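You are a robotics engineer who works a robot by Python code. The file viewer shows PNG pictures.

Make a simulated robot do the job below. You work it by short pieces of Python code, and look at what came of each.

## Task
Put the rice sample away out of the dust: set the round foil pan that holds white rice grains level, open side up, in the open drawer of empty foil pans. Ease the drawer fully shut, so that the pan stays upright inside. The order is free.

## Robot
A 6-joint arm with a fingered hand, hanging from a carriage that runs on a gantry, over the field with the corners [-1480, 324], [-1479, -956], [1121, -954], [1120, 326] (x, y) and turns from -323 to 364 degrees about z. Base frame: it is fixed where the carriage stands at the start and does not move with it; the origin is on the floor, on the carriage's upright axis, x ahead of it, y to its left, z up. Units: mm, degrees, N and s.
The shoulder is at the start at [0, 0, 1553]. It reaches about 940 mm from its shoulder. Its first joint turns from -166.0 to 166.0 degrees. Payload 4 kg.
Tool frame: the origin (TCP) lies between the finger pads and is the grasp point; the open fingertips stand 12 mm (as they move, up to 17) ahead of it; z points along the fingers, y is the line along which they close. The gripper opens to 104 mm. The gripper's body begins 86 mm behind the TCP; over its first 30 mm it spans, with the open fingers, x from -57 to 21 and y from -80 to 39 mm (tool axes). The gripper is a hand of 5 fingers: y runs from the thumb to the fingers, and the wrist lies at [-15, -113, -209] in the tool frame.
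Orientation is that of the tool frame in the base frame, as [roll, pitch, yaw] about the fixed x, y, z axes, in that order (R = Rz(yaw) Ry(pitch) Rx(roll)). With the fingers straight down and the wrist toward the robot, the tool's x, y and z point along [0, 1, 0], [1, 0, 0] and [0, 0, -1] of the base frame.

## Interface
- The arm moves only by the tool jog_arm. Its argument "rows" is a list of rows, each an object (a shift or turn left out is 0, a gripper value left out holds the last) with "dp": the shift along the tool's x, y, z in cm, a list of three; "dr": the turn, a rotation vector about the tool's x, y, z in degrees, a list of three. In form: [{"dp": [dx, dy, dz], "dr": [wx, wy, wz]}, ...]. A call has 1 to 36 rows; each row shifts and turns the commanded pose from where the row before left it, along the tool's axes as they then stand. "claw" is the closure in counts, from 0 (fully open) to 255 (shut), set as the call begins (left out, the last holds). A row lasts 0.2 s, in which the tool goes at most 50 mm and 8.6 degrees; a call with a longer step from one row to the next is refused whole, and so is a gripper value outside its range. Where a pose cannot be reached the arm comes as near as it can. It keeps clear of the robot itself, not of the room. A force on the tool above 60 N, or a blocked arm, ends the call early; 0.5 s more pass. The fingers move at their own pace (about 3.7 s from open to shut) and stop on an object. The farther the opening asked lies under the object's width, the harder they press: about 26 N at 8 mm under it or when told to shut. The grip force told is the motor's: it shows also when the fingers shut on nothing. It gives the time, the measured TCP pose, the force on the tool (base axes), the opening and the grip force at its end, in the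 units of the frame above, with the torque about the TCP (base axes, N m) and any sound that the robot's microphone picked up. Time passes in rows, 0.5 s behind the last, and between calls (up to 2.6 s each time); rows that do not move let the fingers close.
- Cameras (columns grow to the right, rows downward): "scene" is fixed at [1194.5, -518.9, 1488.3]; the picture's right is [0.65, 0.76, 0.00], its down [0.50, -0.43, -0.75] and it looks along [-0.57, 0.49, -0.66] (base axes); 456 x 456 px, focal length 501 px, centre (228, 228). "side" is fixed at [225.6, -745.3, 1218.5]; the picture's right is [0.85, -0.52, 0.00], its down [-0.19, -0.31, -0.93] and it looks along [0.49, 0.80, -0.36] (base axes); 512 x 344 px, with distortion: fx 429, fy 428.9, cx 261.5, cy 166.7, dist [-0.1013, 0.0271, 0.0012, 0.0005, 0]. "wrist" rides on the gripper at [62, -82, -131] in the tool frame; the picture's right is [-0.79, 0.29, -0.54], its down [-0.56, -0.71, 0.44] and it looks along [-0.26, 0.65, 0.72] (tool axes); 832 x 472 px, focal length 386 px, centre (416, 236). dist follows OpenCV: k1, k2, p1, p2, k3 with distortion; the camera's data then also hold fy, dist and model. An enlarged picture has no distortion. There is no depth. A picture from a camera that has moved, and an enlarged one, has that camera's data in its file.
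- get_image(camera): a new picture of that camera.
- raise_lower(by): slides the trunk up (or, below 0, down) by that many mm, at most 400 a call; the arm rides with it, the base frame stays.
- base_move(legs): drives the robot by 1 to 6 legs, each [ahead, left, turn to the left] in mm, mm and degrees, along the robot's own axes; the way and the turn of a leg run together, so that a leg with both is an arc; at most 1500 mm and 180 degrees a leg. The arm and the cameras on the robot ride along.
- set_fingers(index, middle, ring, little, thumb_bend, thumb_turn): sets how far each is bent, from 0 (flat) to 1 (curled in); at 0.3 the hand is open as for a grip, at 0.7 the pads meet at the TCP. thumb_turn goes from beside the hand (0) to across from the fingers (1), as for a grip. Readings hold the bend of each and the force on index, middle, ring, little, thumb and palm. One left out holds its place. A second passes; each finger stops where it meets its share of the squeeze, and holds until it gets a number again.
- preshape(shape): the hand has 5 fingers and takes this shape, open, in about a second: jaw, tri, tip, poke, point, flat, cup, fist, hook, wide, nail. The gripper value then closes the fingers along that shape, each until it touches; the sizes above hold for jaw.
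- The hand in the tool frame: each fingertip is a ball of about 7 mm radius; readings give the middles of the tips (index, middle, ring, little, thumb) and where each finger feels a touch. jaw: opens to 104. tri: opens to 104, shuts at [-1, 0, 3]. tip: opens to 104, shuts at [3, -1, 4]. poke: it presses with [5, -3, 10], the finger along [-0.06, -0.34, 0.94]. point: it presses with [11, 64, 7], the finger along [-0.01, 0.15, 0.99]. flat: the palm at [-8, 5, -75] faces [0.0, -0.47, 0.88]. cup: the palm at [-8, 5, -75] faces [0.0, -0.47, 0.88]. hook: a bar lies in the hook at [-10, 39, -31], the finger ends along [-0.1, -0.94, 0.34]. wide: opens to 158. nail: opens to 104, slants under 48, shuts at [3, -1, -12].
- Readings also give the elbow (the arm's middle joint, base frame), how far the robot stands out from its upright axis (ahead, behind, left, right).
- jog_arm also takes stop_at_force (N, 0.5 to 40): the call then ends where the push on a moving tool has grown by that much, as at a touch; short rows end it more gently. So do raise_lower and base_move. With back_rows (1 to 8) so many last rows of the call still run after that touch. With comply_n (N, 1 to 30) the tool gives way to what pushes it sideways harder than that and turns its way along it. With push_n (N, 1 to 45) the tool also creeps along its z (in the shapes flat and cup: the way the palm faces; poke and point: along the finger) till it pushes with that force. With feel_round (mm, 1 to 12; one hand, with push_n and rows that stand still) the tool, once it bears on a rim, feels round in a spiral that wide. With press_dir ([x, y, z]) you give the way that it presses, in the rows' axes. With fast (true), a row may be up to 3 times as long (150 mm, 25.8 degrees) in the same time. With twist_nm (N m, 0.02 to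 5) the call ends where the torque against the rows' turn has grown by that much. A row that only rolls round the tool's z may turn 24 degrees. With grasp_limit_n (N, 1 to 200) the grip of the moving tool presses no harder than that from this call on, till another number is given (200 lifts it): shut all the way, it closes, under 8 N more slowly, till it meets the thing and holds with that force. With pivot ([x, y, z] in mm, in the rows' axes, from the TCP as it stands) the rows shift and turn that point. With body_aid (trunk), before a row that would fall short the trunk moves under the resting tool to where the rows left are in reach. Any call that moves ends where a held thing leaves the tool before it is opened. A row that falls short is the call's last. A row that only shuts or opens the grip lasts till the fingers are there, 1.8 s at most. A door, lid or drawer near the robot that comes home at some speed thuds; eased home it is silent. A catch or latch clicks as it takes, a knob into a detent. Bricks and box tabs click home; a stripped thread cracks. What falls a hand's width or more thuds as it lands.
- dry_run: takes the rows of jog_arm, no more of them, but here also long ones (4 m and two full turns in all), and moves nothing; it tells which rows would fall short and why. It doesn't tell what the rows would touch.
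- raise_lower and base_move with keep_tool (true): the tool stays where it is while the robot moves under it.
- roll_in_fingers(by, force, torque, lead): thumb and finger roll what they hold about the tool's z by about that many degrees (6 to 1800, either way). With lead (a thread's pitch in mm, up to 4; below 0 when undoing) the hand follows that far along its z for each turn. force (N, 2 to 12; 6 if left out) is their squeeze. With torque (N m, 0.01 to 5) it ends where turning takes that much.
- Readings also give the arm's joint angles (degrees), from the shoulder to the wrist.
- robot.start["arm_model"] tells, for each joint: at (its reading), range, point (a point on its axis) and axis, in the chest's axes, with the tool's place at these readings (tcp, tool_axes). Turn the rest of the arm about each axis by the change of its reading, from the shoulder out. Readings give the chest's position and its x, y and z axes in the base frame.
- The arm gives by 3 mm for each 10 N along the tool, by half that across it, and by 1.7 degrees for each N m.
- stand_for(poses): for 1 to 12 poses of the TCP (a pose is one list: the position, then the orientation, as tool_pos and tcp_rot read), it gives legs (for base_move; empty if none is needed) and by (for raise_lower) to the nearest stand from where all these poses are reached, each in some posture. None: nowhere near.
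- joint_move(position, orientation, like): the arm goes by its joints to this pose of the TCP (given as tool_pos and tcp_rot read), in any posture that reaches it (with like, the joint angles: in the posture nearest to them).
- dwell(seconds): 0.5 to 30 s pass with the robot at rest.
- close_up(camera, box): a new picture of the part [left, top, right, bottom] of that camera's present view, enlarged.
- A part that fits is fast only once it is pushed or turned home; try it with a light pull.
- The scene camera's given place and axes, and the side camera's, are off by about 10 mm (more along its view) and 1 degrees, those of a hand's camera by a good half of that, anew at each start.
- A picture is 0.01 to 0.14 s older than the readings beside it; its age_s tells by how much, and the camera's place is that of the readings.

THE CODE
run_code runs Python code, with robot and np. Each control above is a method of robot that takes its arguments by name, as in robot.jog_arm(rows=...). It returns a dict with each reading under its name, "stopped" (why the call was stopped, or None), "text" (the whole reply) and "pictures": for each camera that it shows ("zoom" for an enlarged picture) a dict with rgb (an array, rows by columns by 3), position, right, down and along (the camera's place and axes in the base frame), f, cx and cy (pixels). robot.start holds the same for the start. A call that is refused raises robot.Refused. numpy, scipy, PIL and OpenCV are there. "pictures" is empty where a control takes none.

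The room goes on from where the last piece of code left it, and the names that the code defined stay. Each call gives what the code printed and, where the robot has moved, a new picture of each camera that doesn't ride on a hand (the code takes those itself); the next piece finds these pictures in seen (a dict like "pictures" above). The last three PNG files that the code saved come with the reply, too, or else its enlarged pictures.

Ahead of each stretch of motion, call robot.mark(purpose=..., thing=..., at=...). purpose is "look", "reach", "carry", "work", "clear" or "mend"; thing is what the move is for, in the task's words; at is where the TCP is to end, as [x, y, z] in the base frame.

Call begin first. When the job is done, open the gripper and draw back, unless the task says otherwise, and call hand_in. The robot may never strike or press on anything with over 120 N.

Request:
begin()

```text
The code runs in /workdir/runs/start0.
time_s: 0.0
tool_pos: [330.4, -164.7, 1010.0]
tcp_rot: [-179.9, -0.1, 89.9]
ft_force: [-0.3, -0.1, 0.6]
moment: [0.01, 0.02, 0.0]
finger_gap: 103.9
gripper_force: 0.2
shape: jaw
bend: [0.3, 0.3, 0.3, 0.3, 0.3, 0.98]
finger forces: [0.0, 0.0, 0.0, 0.0, 0.0, 0.0]
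fingertips: [[10.5, 58.3, 3.3], [-9.6, 58.4, 3.4], [-31.1, 58.8, -0.5], [-54.4, 54.5, -18.0], [0.0, -59.3, 1.7]]
joint angles: [55.6, -3.5, 0.0, 111.6, -81.4, -59.9, 30.7]
elbow: [9.6, -11.5, 1175.5]
trunk travel left (down, up): [-504.0, 94.0]
robot x, y, heading: [-2.0, -0.3, -0.2]
stands out: [406.0, 99.0, 99.0, 274.0]
chest position: [0.0, -0.3, 1553.4]
chest axes: [[1.0, 0.0, 0.0], [0.0, 1.0, 0.0], [0.0, 0.0, 1.0]]
at 0 s; pictures: scene, side
```

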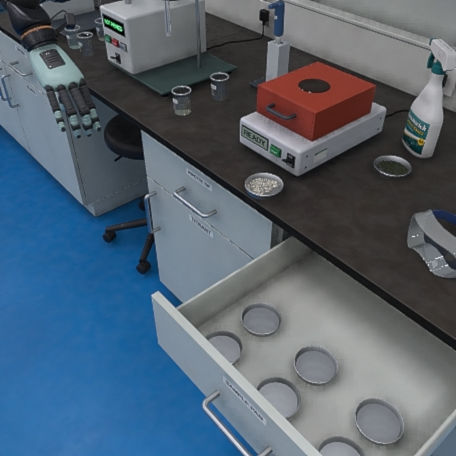

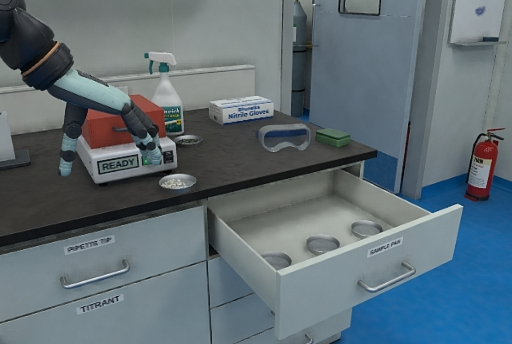

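```python
print(robot.start.keys())
print(robot.start['arm_model'])
for k,v in robot.start['pictures'].items():
    print(k,{a:b for a,b in v.items() if a!='rgb'})
z1=robot.close_up(camera='scene',box=[226,146,302,222])
z2=robot.close_up(camera='side',box=[135,150,221,210])
z3=robot.close_up(camera='scene',box=[355,130,431,206])
print(z1['text'])
```

```text
dict_keys(['stopped', 'text', 'time_s', 'tool_pos', 'tcp_rot', 'ft_force', 'moment', 'finger_gap', 'gripper_force', 'shape', 'bend', 'finger forces', 'fingertips', 'joint angles', 'elbow', 'trunk travel left (down, up)', 'robot x, y, heading', 'stands out', 'chest position', 'chest axes', 'pictures', 'arm_model'])
{'at': [55.62, -3.47, 0.0, 111.57, -81.4, -59.9, 30.67], 'range': [[-164.0, 164.0], [-66.0, 124.0], [0.0, 0.0], [2.0, 147.0], [-84.0, 84.0], [-115.0, 115.0], [-172.0, 172.0]], 'point': [[0.0, 0.0, 102.8], [0.0, 0.0, 0.0], [-3.9, 5.6, -112.5], [8.3, -12.1, -377.5], [146.9, -214.7, -336.7], [216.9, -180.2, -333.1], [259.0, -180.3, -389.0]], 'axis': [[0.0, 0.0, -1.0], [-0.8253, -0.5646, 0.0], [0.0, 0.0, 0.0], [-0.8253, -0.5646, 0.0], [0.1755, -0.2565, -0.9505], [0.4073, -0.8601, 0.3073], [0.6014, -0.0007, -0.799]], 'slides': [False, False, False, False, False, False, False], 'tcp': [330.3, -165.4, -542.4], 'tool_axes': [[0.0003, 1.0, -0.0006], [1.0, -0.0003, -0.0006], [-0.0006, -0.0006, -1.0]]}
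scene {'position': array([1194.5, -518.9, 1488.3]), 'right': array([0.6501, 0.7598, 0.    ]), 'down': array([ 0.5008, -0.4285, -0.7521]), 'along': array([-0.5715,  0.489 , -0.6591]), 'f': 501.3, 'cx': 228.0, 'cy': 228.0, 'age_s': 0.051}
wrist {'position': array([ 248.6, -103.9, 1142.6]), 'right': array([ 0.2893, -0.7878,  0.5437]), 'down': array([-0.7063, -0.5591, -0.4344]), 'along': array([ 0.6461, -0.2584, -0.7181]), 'f': 385.9, 'cx': 416.0, 'cy': 236.0, 'age_s': 0.032}
side {'position': array([ 225.6, -745.3, 1218.5]), 'right': array([ 0.8533, -0.5214,  0.    ]), 'down': array([-0.1878, -0.3074, -0.9328]), 'along': array([ 0.4863,  0.796 , -0.3603]), 'f': 429.0, 'cx': 261.5, 'cy': 166.7, 'fy': 428.9, 'dist': array([-0.1013,  0.0271,  0.0012,  0.0005,  0.    ]), 'model': 'radial', 'age_s': 0.039}
6.00 times; it has an f, cx and cy of its own
at 0 s; pictures: 002_zoom.png, 003_zoom.png, 004_zoom.png
```

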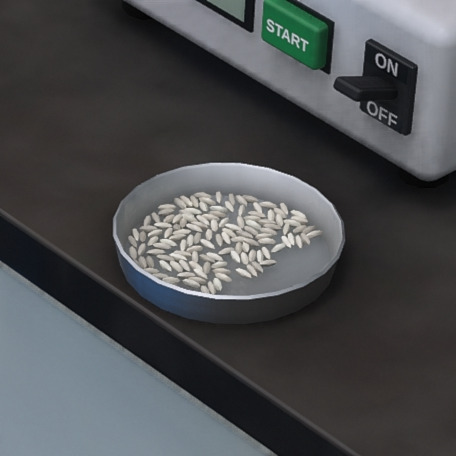

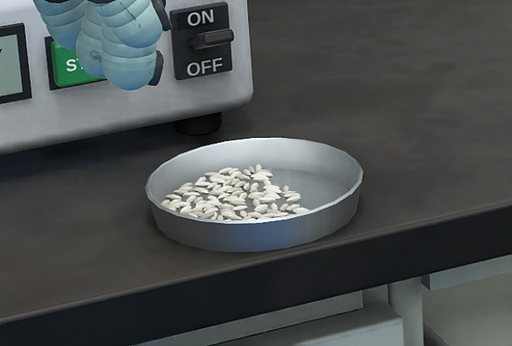

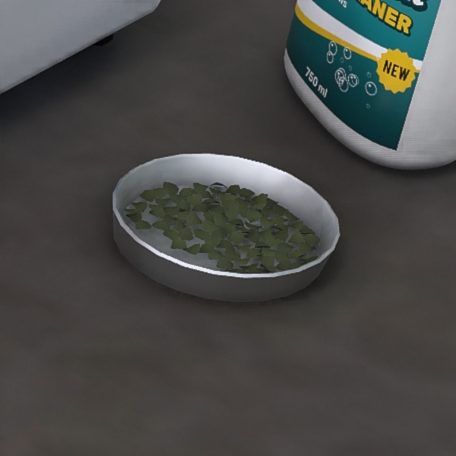

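```python
from PIL import Image
import cv2
def save(p,name,scale=1):
    im=Image.fromarray(p['rgb'] if isinstance(p,dict) else p)
    if scale!=1: im=im.resize((int(im.width*scale),int(im.height*scale)),Image.LANCZOS)
    im.save(name)
S0=robot.start['pictures']
save(S0['wrist'],'w0.png',1.5)
save(S0['scene'],'sc0.png',2.5)
save(S0['side'],'sd0.png',2.5)
for z in (z1,z2): print({a:b for a,b in z['pictures']['zoom'].items() if a!='rgb'})
```

```text
{'position': array([1194.5, -518.9, 1488.3]), 'right': array([0.6501, 0.7598, 0.    ]), 'down': array([ 0.5008, -0.4285, -0.7521]), 'along': array([-0.5715,  0.489 , -0.6591]), 'f': 3007.7, 'cx': 12.0, 'cy': 492.0, 'age_s': 0.051}
{'position': array([ 225.6, -745.3, 1218.5]), 'right': array([ 0.8533, -0.5214,  0.    ]), 'down': array([-0.1878, -0.3074, -0.9328]), 'along': array([ 0.4863,  0.796 , -0.3603]), 'f': 2445.1, 'cx': 735.5, 'cy': 96.3, 'age_s': 0.039}
at 0 s; pictures: w0.png, sc0.png, sd0.png
```

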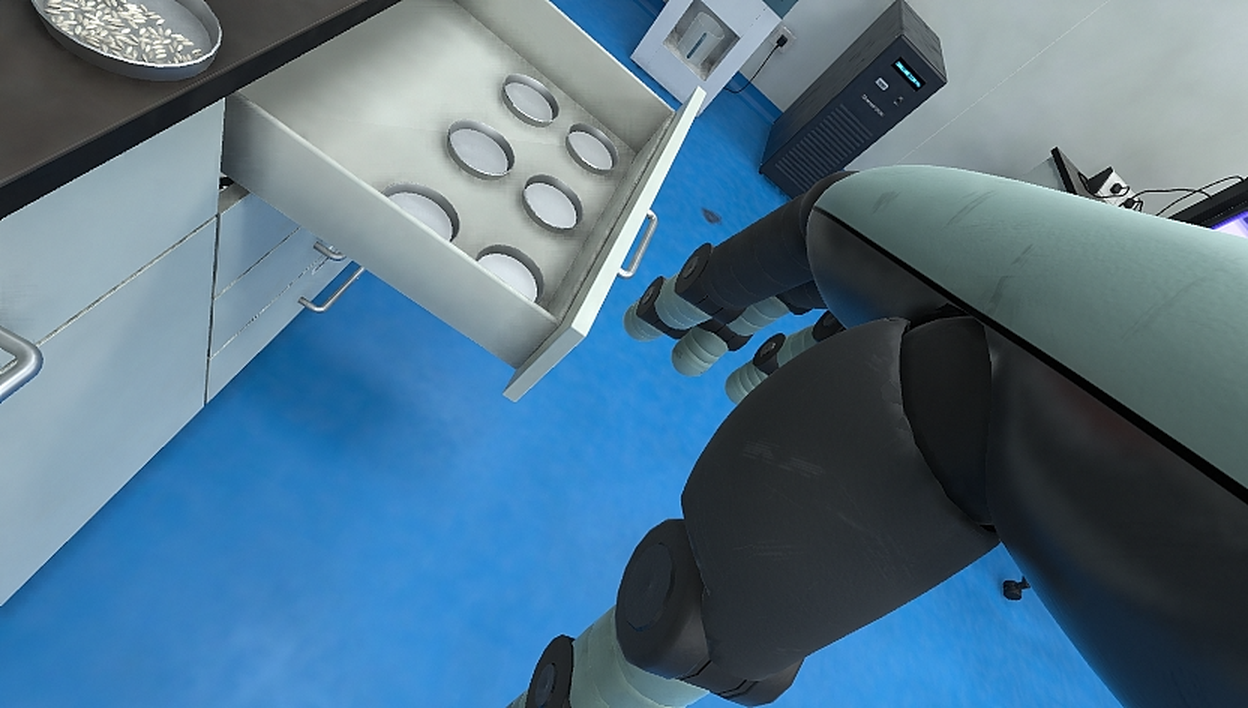

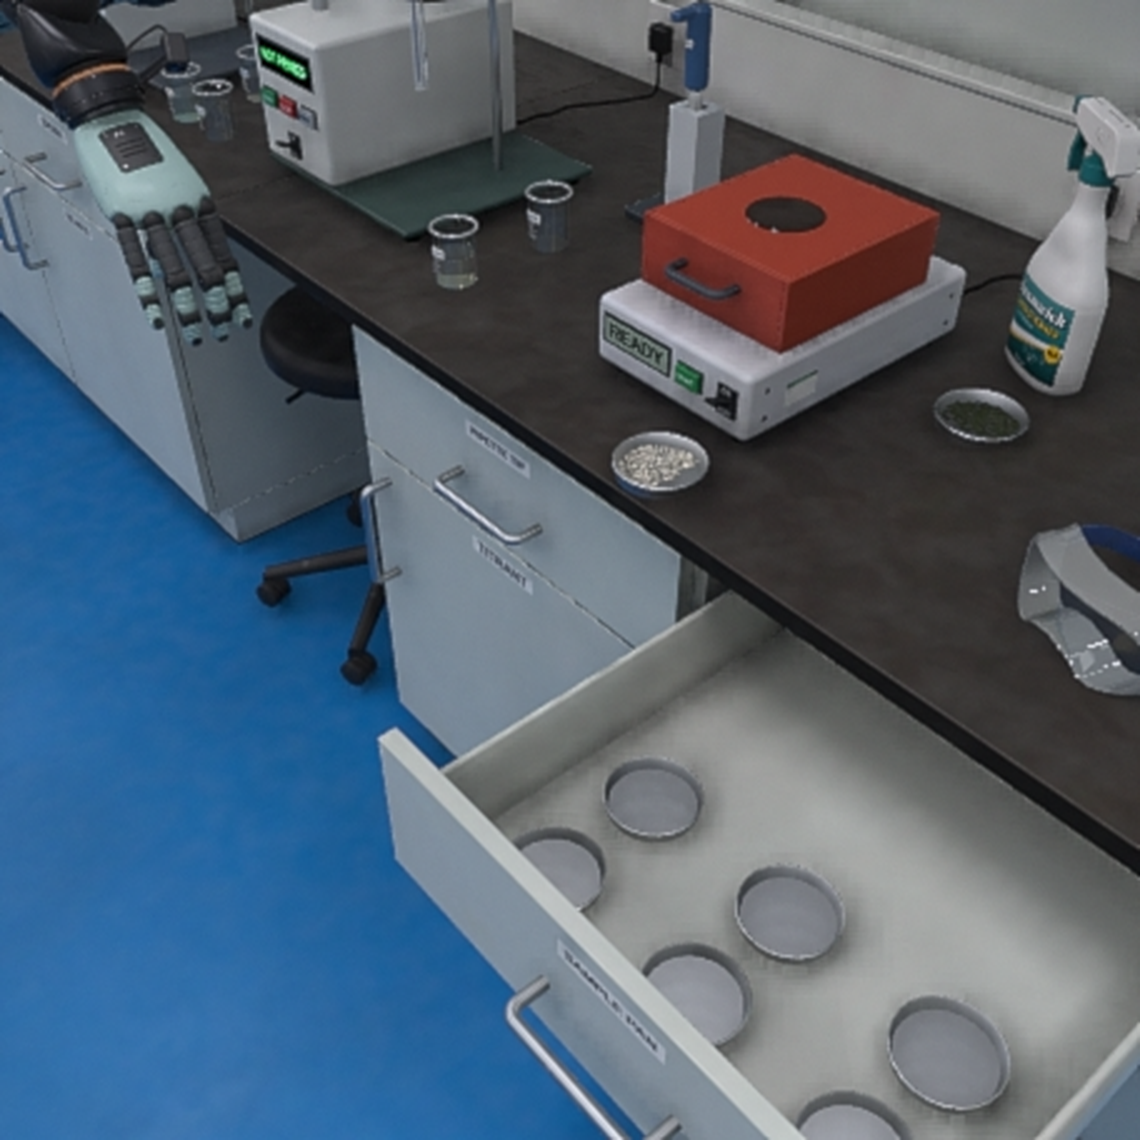

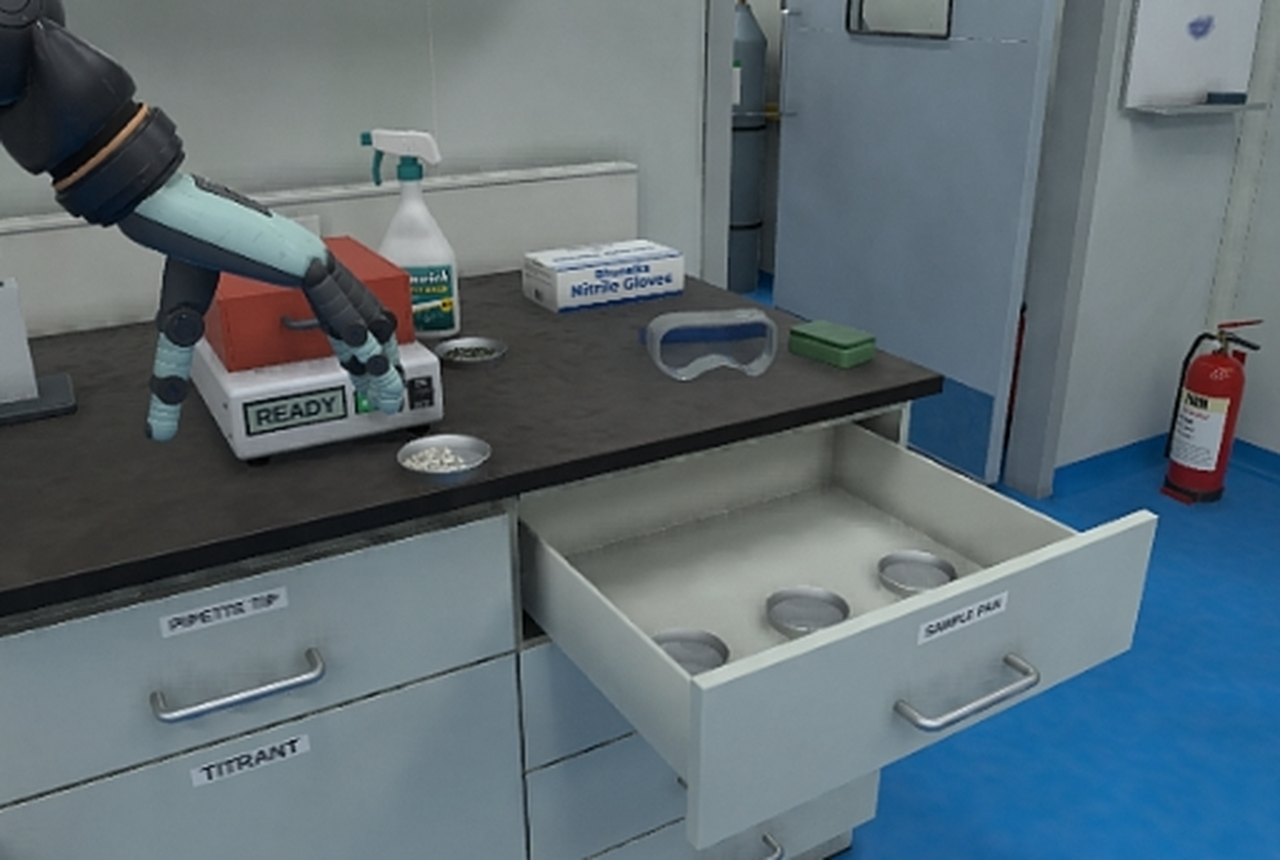

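```python
from scipy.spatial.transform import Rotation as Rot
from scipy.optimize import least_squares
def ray(c,u,v):
    x=(u-c['cx'])/c['f']; y=(v-c['cy'])/c.get('fy',c['f'])
    if c.get('dist') is not None:
        p=cv2.undistortPoints(np.array([[[x,y]]],float),np.eye(3),np.array(c['dist'],float))[0,0]; x,y=p
    d=c['along']+x*c['right']+y*c['down']
    return np.array(c['position'],float),d/np.linalg.norm(d)
def proj(c,P):
    d=np.array(P,float)-c['position']
    x=d@c['right']/(d@c['along']); y=d@c['down']/(d@c['along'])
    if c.get('dist') is not None:
        k1,k2,p1,p2,k3=c['dist']; r2=x*x+y*y; k=1+k1*r2+k2*r2*r2+k3*r2**3
        x,y=x*k+2*p1*x*y+p2*(r2+2*x*x), y*k+p1*(r2+2*y*y)+2*p2*x*y
    return np.stack([c['cx']+c['f']*x,c['cy']+c.get('fy',c['f'])*y],-1)
def tri(rs):
    A=np.zeros((3,3));b=np.zeros(3)
    for o,d in rs:
        M=np.eye(3)-np.outer(d,d);A+=M;b+=M@o
    P=np.linalg.solve(A,b)
    return P.round(1),[round(float(np.linalg.norm(np.cross(P-o,d))),1) for o,d in rs]
def onz(c,u,v,z):
    o,d=ray(c,u,v);return o+d*(z-o[2])/d[2]
sc,sd,w0=S0['scene'],S0['side'],S0['wrist']
F={'pan':((660,461),(444,453),None),
'green':((981,414),(471,348),None),
'frontTL_out':((379,739),(703,686),(583,335)),
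'frontTL_in':((396,729),(692,677),(572,325)),
'frontBL_out':((396,858),(699,850),(516,402)),
'frontTR_out':(None,(1157,515),(705,93)),
'panBL':((653,796),(686,650),(418,212)),
'panBM':((790,911),(807,607),(481,149)),
'panBR':((948,1050),(917,570),(530,99)),
'sideL_front':((443,770),(690,680),(556,322)),
}
for k,(a,b,c) in F.items():
    rs=[]
    if a: rs.append(ray(sc,a[0]/2.5,a[1]/2.5))
    if b: rs.append(ray(sd,b[0]/2.5,b[1]/2.5))
    if c: rs.append(ray(w0,c[0]/1.5,c[1]/1.5))
    print(k,tri(rs))
R0=Rot.from_euler('xyz',robot.start['tcp_rot'],degrees=True).as_matrix()
tips=np.array(robot.start['fingertips'])@R0.T+robot.start['tool_pos']
print(tips); print(proj(sc,tips)*2.5); print(proj(sd,tips)*2.5); print(proj(w0,tips)*1.5)
za=robot.close_up(camera='scene',box=[40,76,116,152])['pictures']['zoom']
zb=robot.close_up(camera='side',box=[50,110,178,196])['pictures']['zoom']
zc=robot.close_up(camera='wrist',box=[390,150,590,290])['pictures']['zoom']
def mark(p,pts,name,scale=2,r=3):
    im=cv2.resize(p['rgb'],None,fx=scale,fy=scale,interpolation=cv2.INTER_CUBIC).copy()
    for q in np.atleast_2d(proj(p,np.array(pts))):
        cv2.circle(im,(int(round(q[0]*scale)),int(round(q[1]*scale))),r,(255,0,0),-1)
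    Image.fromarray(im).save(name)
mark(za,tips,'a.png');mark(zb,tips,'b.png');mark(zc,tips,'c.png',1.5)
```

```text
pan (array([543.4, 147.3, 817. ]), [7.4, 7.4])
green (array([688.4, 431.3, 819.5]), [8.9, 8.9])
frontTL_out (array([ 600.6, -204. ,  744.7]), [6.3, 7.1, 3.3])
frontTL_in (array([ 601.1, -189.4,  745.3]), [5.4, 6.1, 2.3])
frontBL_out (array([ 599.1, -205.6,  588.7]), [5.5, 7.2, 4.4])
frontTR_out (array([1139.1, -206.8,  750.1]), [2.6, 2.6])
panBL (array([714.6,  -5.3, 623.7]), [9.4, 7.9, 5.4])
panBM (array([869.1,  -4. , 622.1]), [7.0, 8.4, 3.9])
panBR (array([1024.7,   -6.1,  622.5]), [5.7, 7.1, 3.6])
sideL_front (array([ 623.7, -170.6,  713.6]), [13.8, 17.8, 11.3])
[[ 388.71239912 -154.29583726 1006.61658351]
 [ 388.77714354 -174.39577543 1006.48132818]
 [ 389.14641271 -195.90322549 1010.34309361]
 [ 384.83624959 -219.22625917 1027.80987905]
 [ 271.09721845 -164.5937106  1008.40350299]]
[[246.53448597 311.16966825]
 [223.02763263 320.07789049]
 [196.46978986 325.24740567]
 [159.92123727 312.48393984]
 [162.09483254 257.90696805]]
[[366.55821406 391.92517672]
 [377.2720208  402.23261313]
 [389.28971788 407.05535204]
 [392.65201026 390.90582377]
 [159.33042418 433.7528134 ]]
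[[642.13140621 320.2990755 ]
 [685.88997661 352.70240314]
 [737.89514283 380.58282565]
 [820.1431596  406.37768799]
 [538.76428067 703.08378901]]
at 0 s; pictures: a.png, b.png, c.png
```

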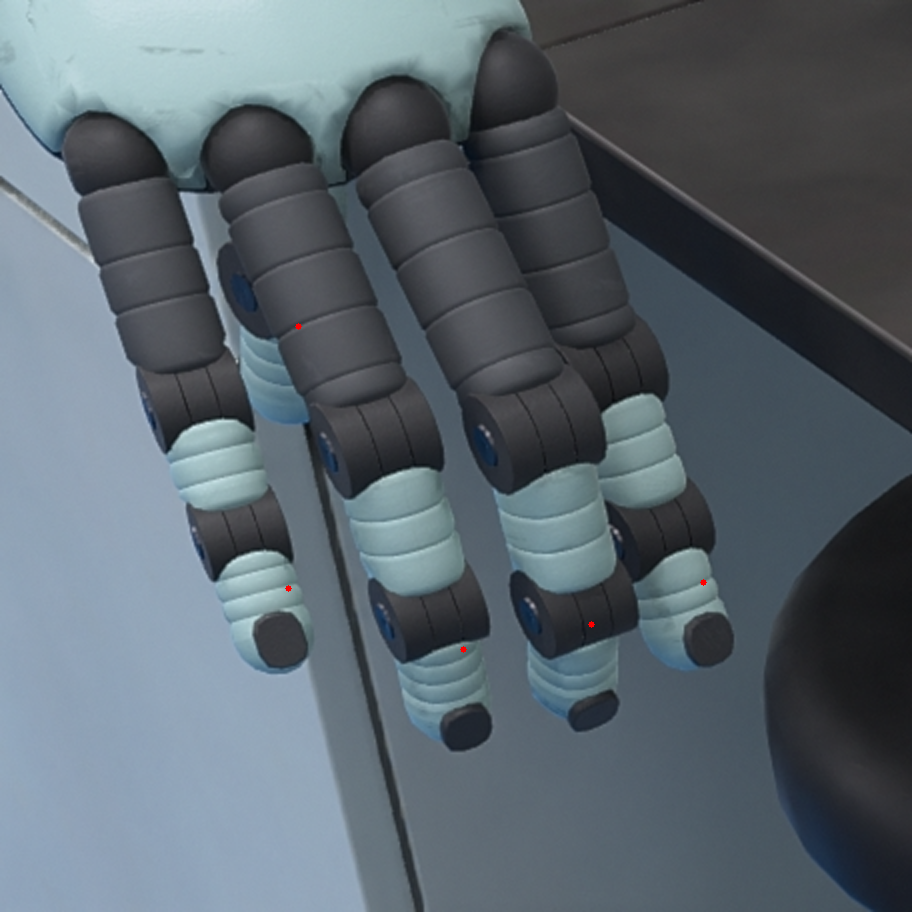

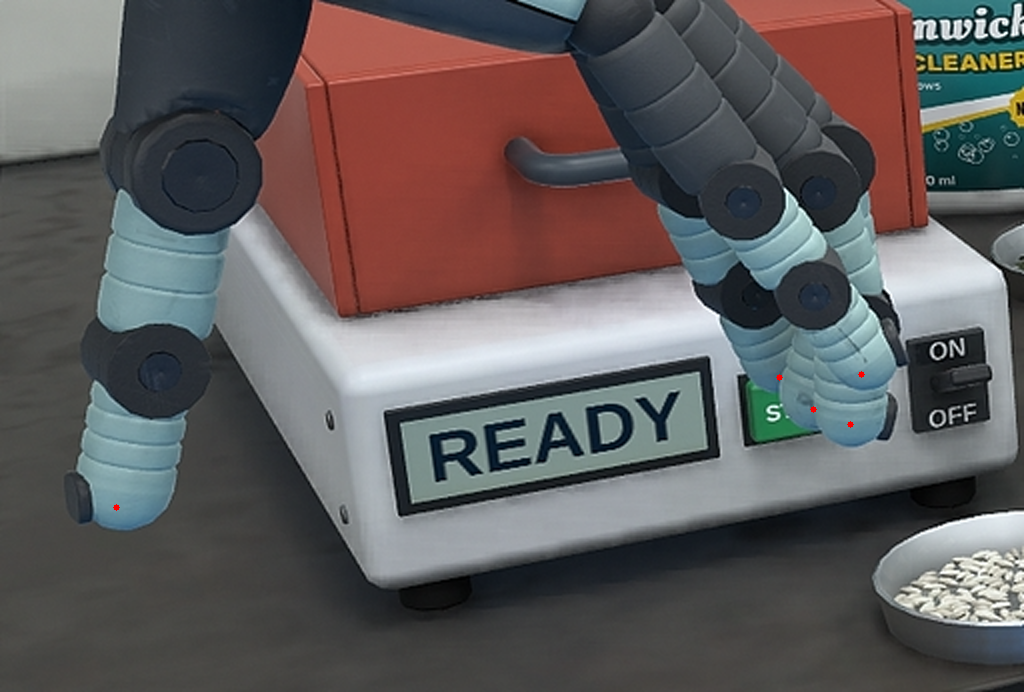

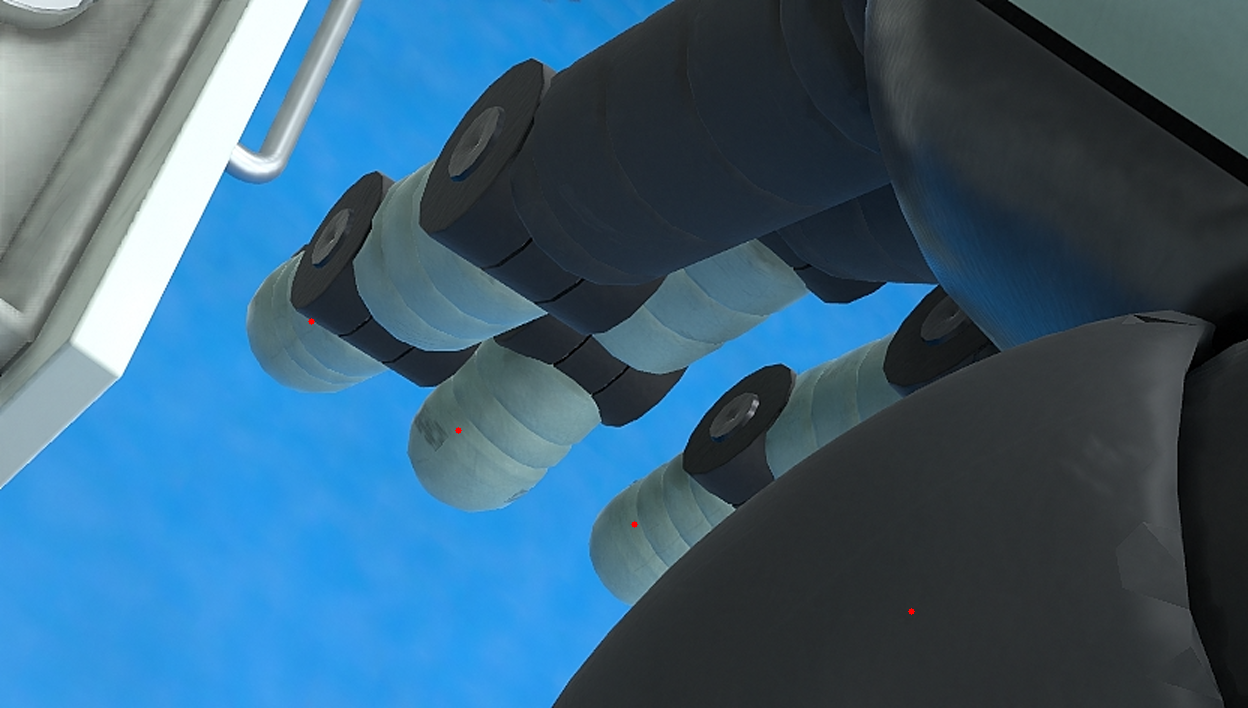

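```python
Z={}
def zoom(name,cam,box):
    p=robot.close_up(camera=cam,box=box)['pictures']['zoom'];p['cam']=cam;Z[name]=p;return p
za['cam']='scene';zb['cam']='side';zc['cam']='wrist';Z['sc_hand']=za;Z['sd_hand']=zb;Z['w_hand']=zc
Z['sc_pan']=dict(z1['pictures']['zoom'],cam='scene');Z['sd_pan']=dict(z2['pictures']['zoom'],cam='side');Z['sc_green']=dict(z3['pictures']['zoom'],cam='scene')
save(zoom('sc_fl','scene',[140,280,240,380]),'a.png',2)
save(zoom('sd_fl','side',[240,240,394,344]),'b.png',2)
save(zoom('w_fl','wrist',[270,130,520,272]),'c.png',1.5)
```

```text
at 0 s; pictures: a.png, b.png, c.png
```

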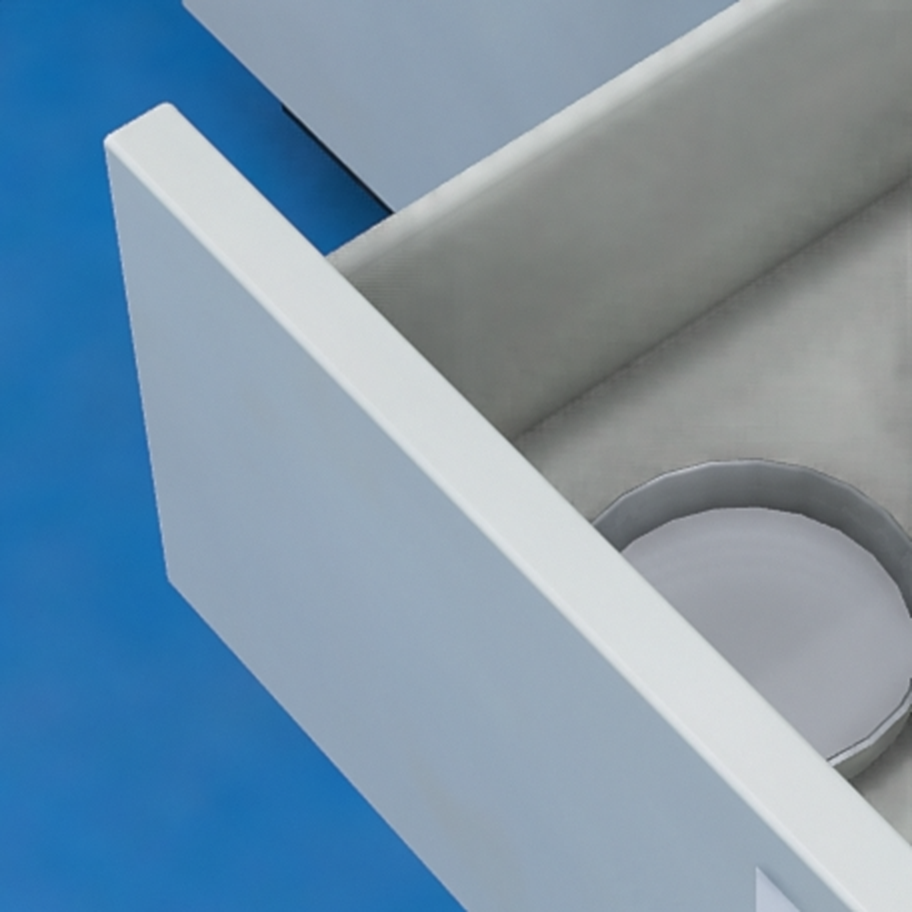

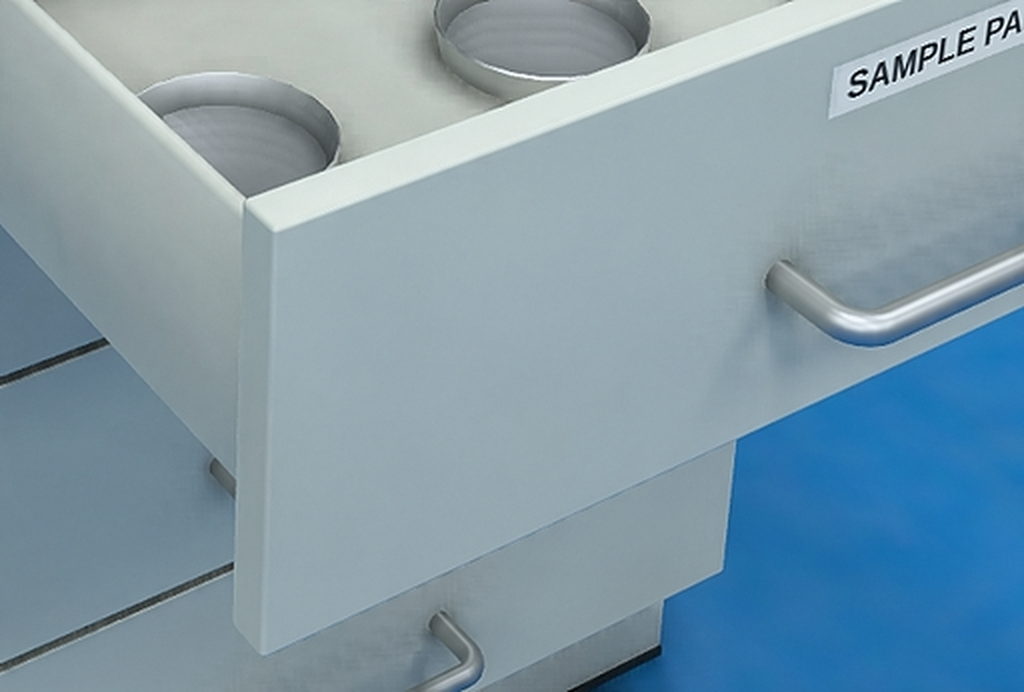

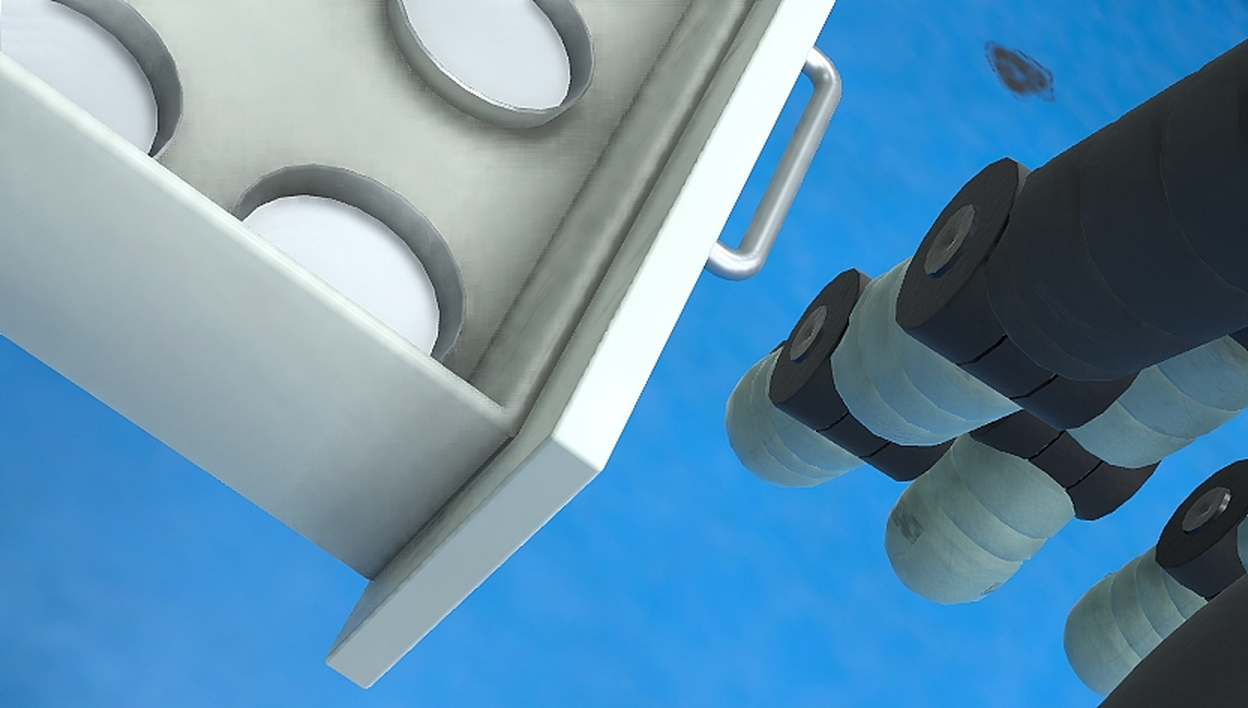

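```python
save(zoom('sc_in','scene',[230,220,456,446]),'a.png',2)
save(zoom('sd_in','side',[290,140,476,265]),'b.png',2)
save(zoom('w_in','wrist',[240,0,490,142]),'c.png',1.5)
```

```text
at 0 s; pictures: a.png, b.png, c.png
```

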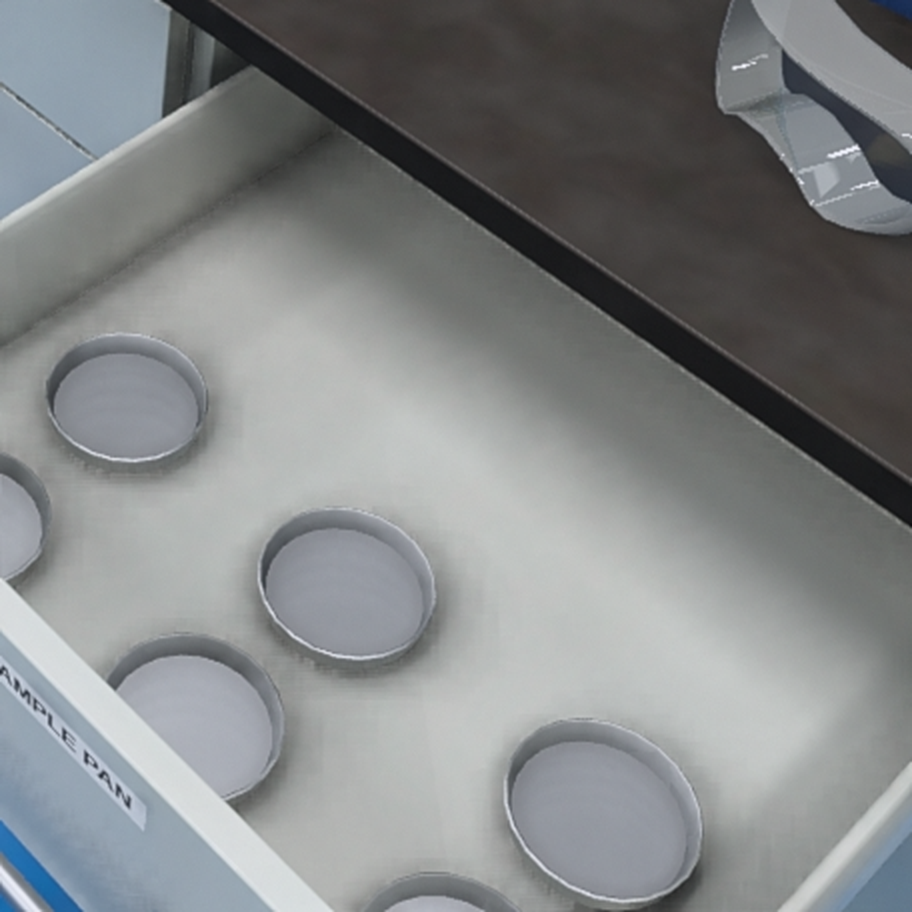

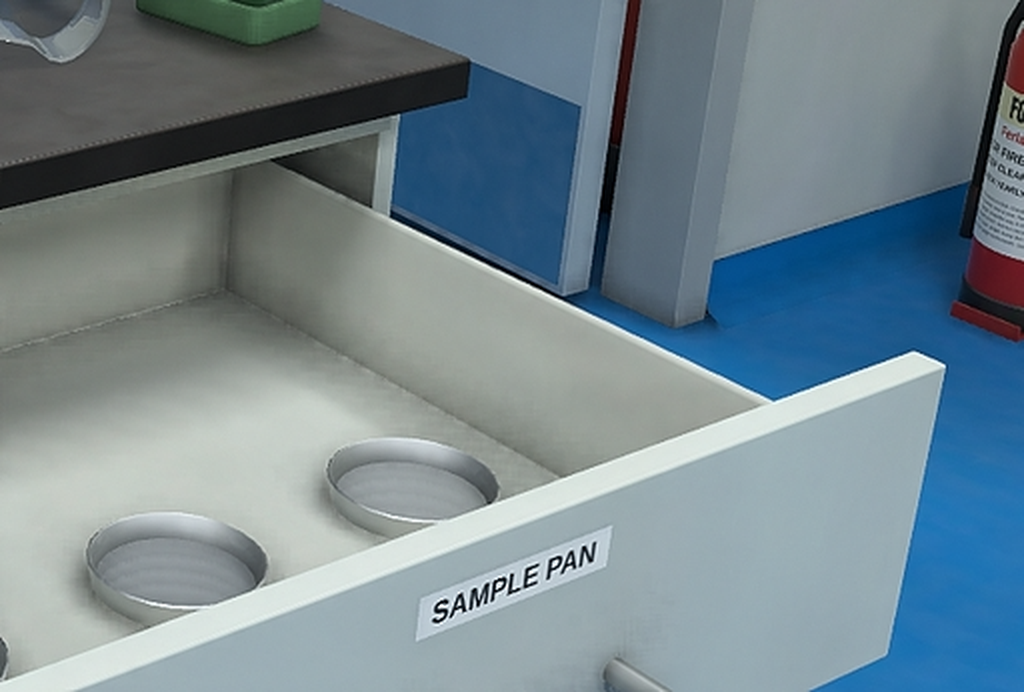

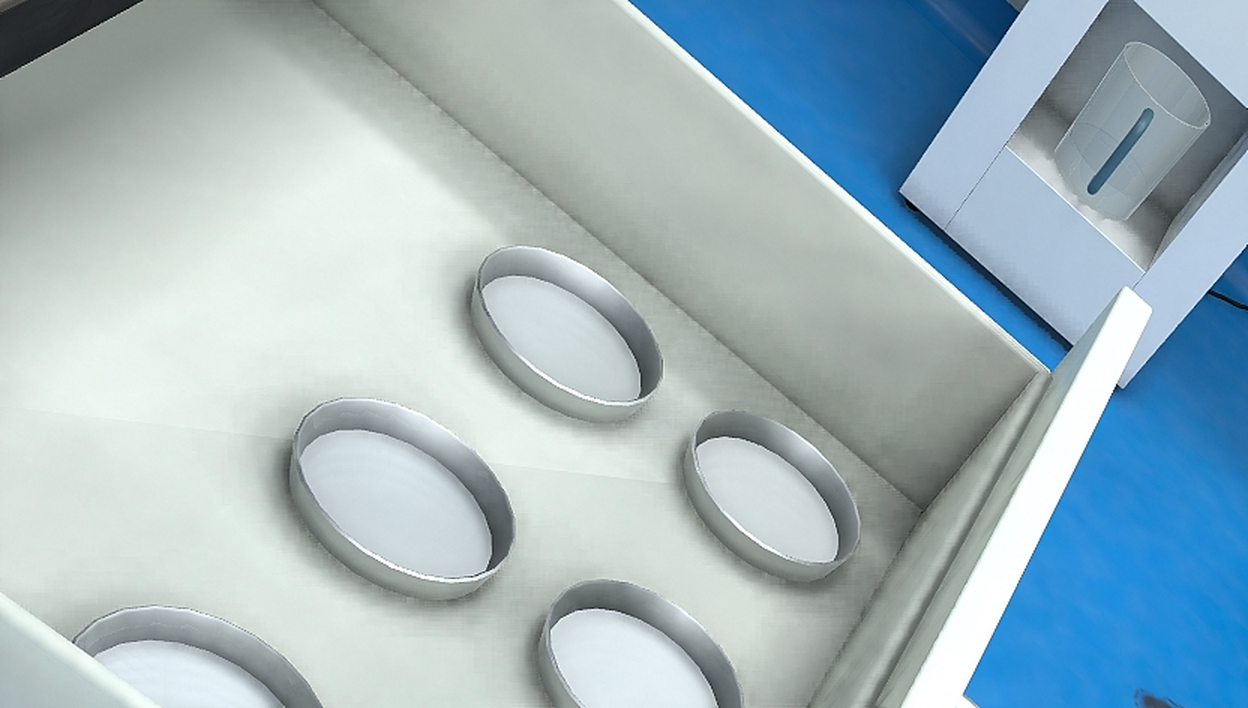

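```python
save(zoom('sc_nb','scene',[165,140,315,290]),'a.png',2)
save(zoom('sd_nb','side',[110,165,290,286]),'b.png',2)
save(zoom('w_nb','wrist',[0,0,280,159]),'c.png',1.5)
```

```text
at 0 s; pictures: a.png, b.png, c.png
```

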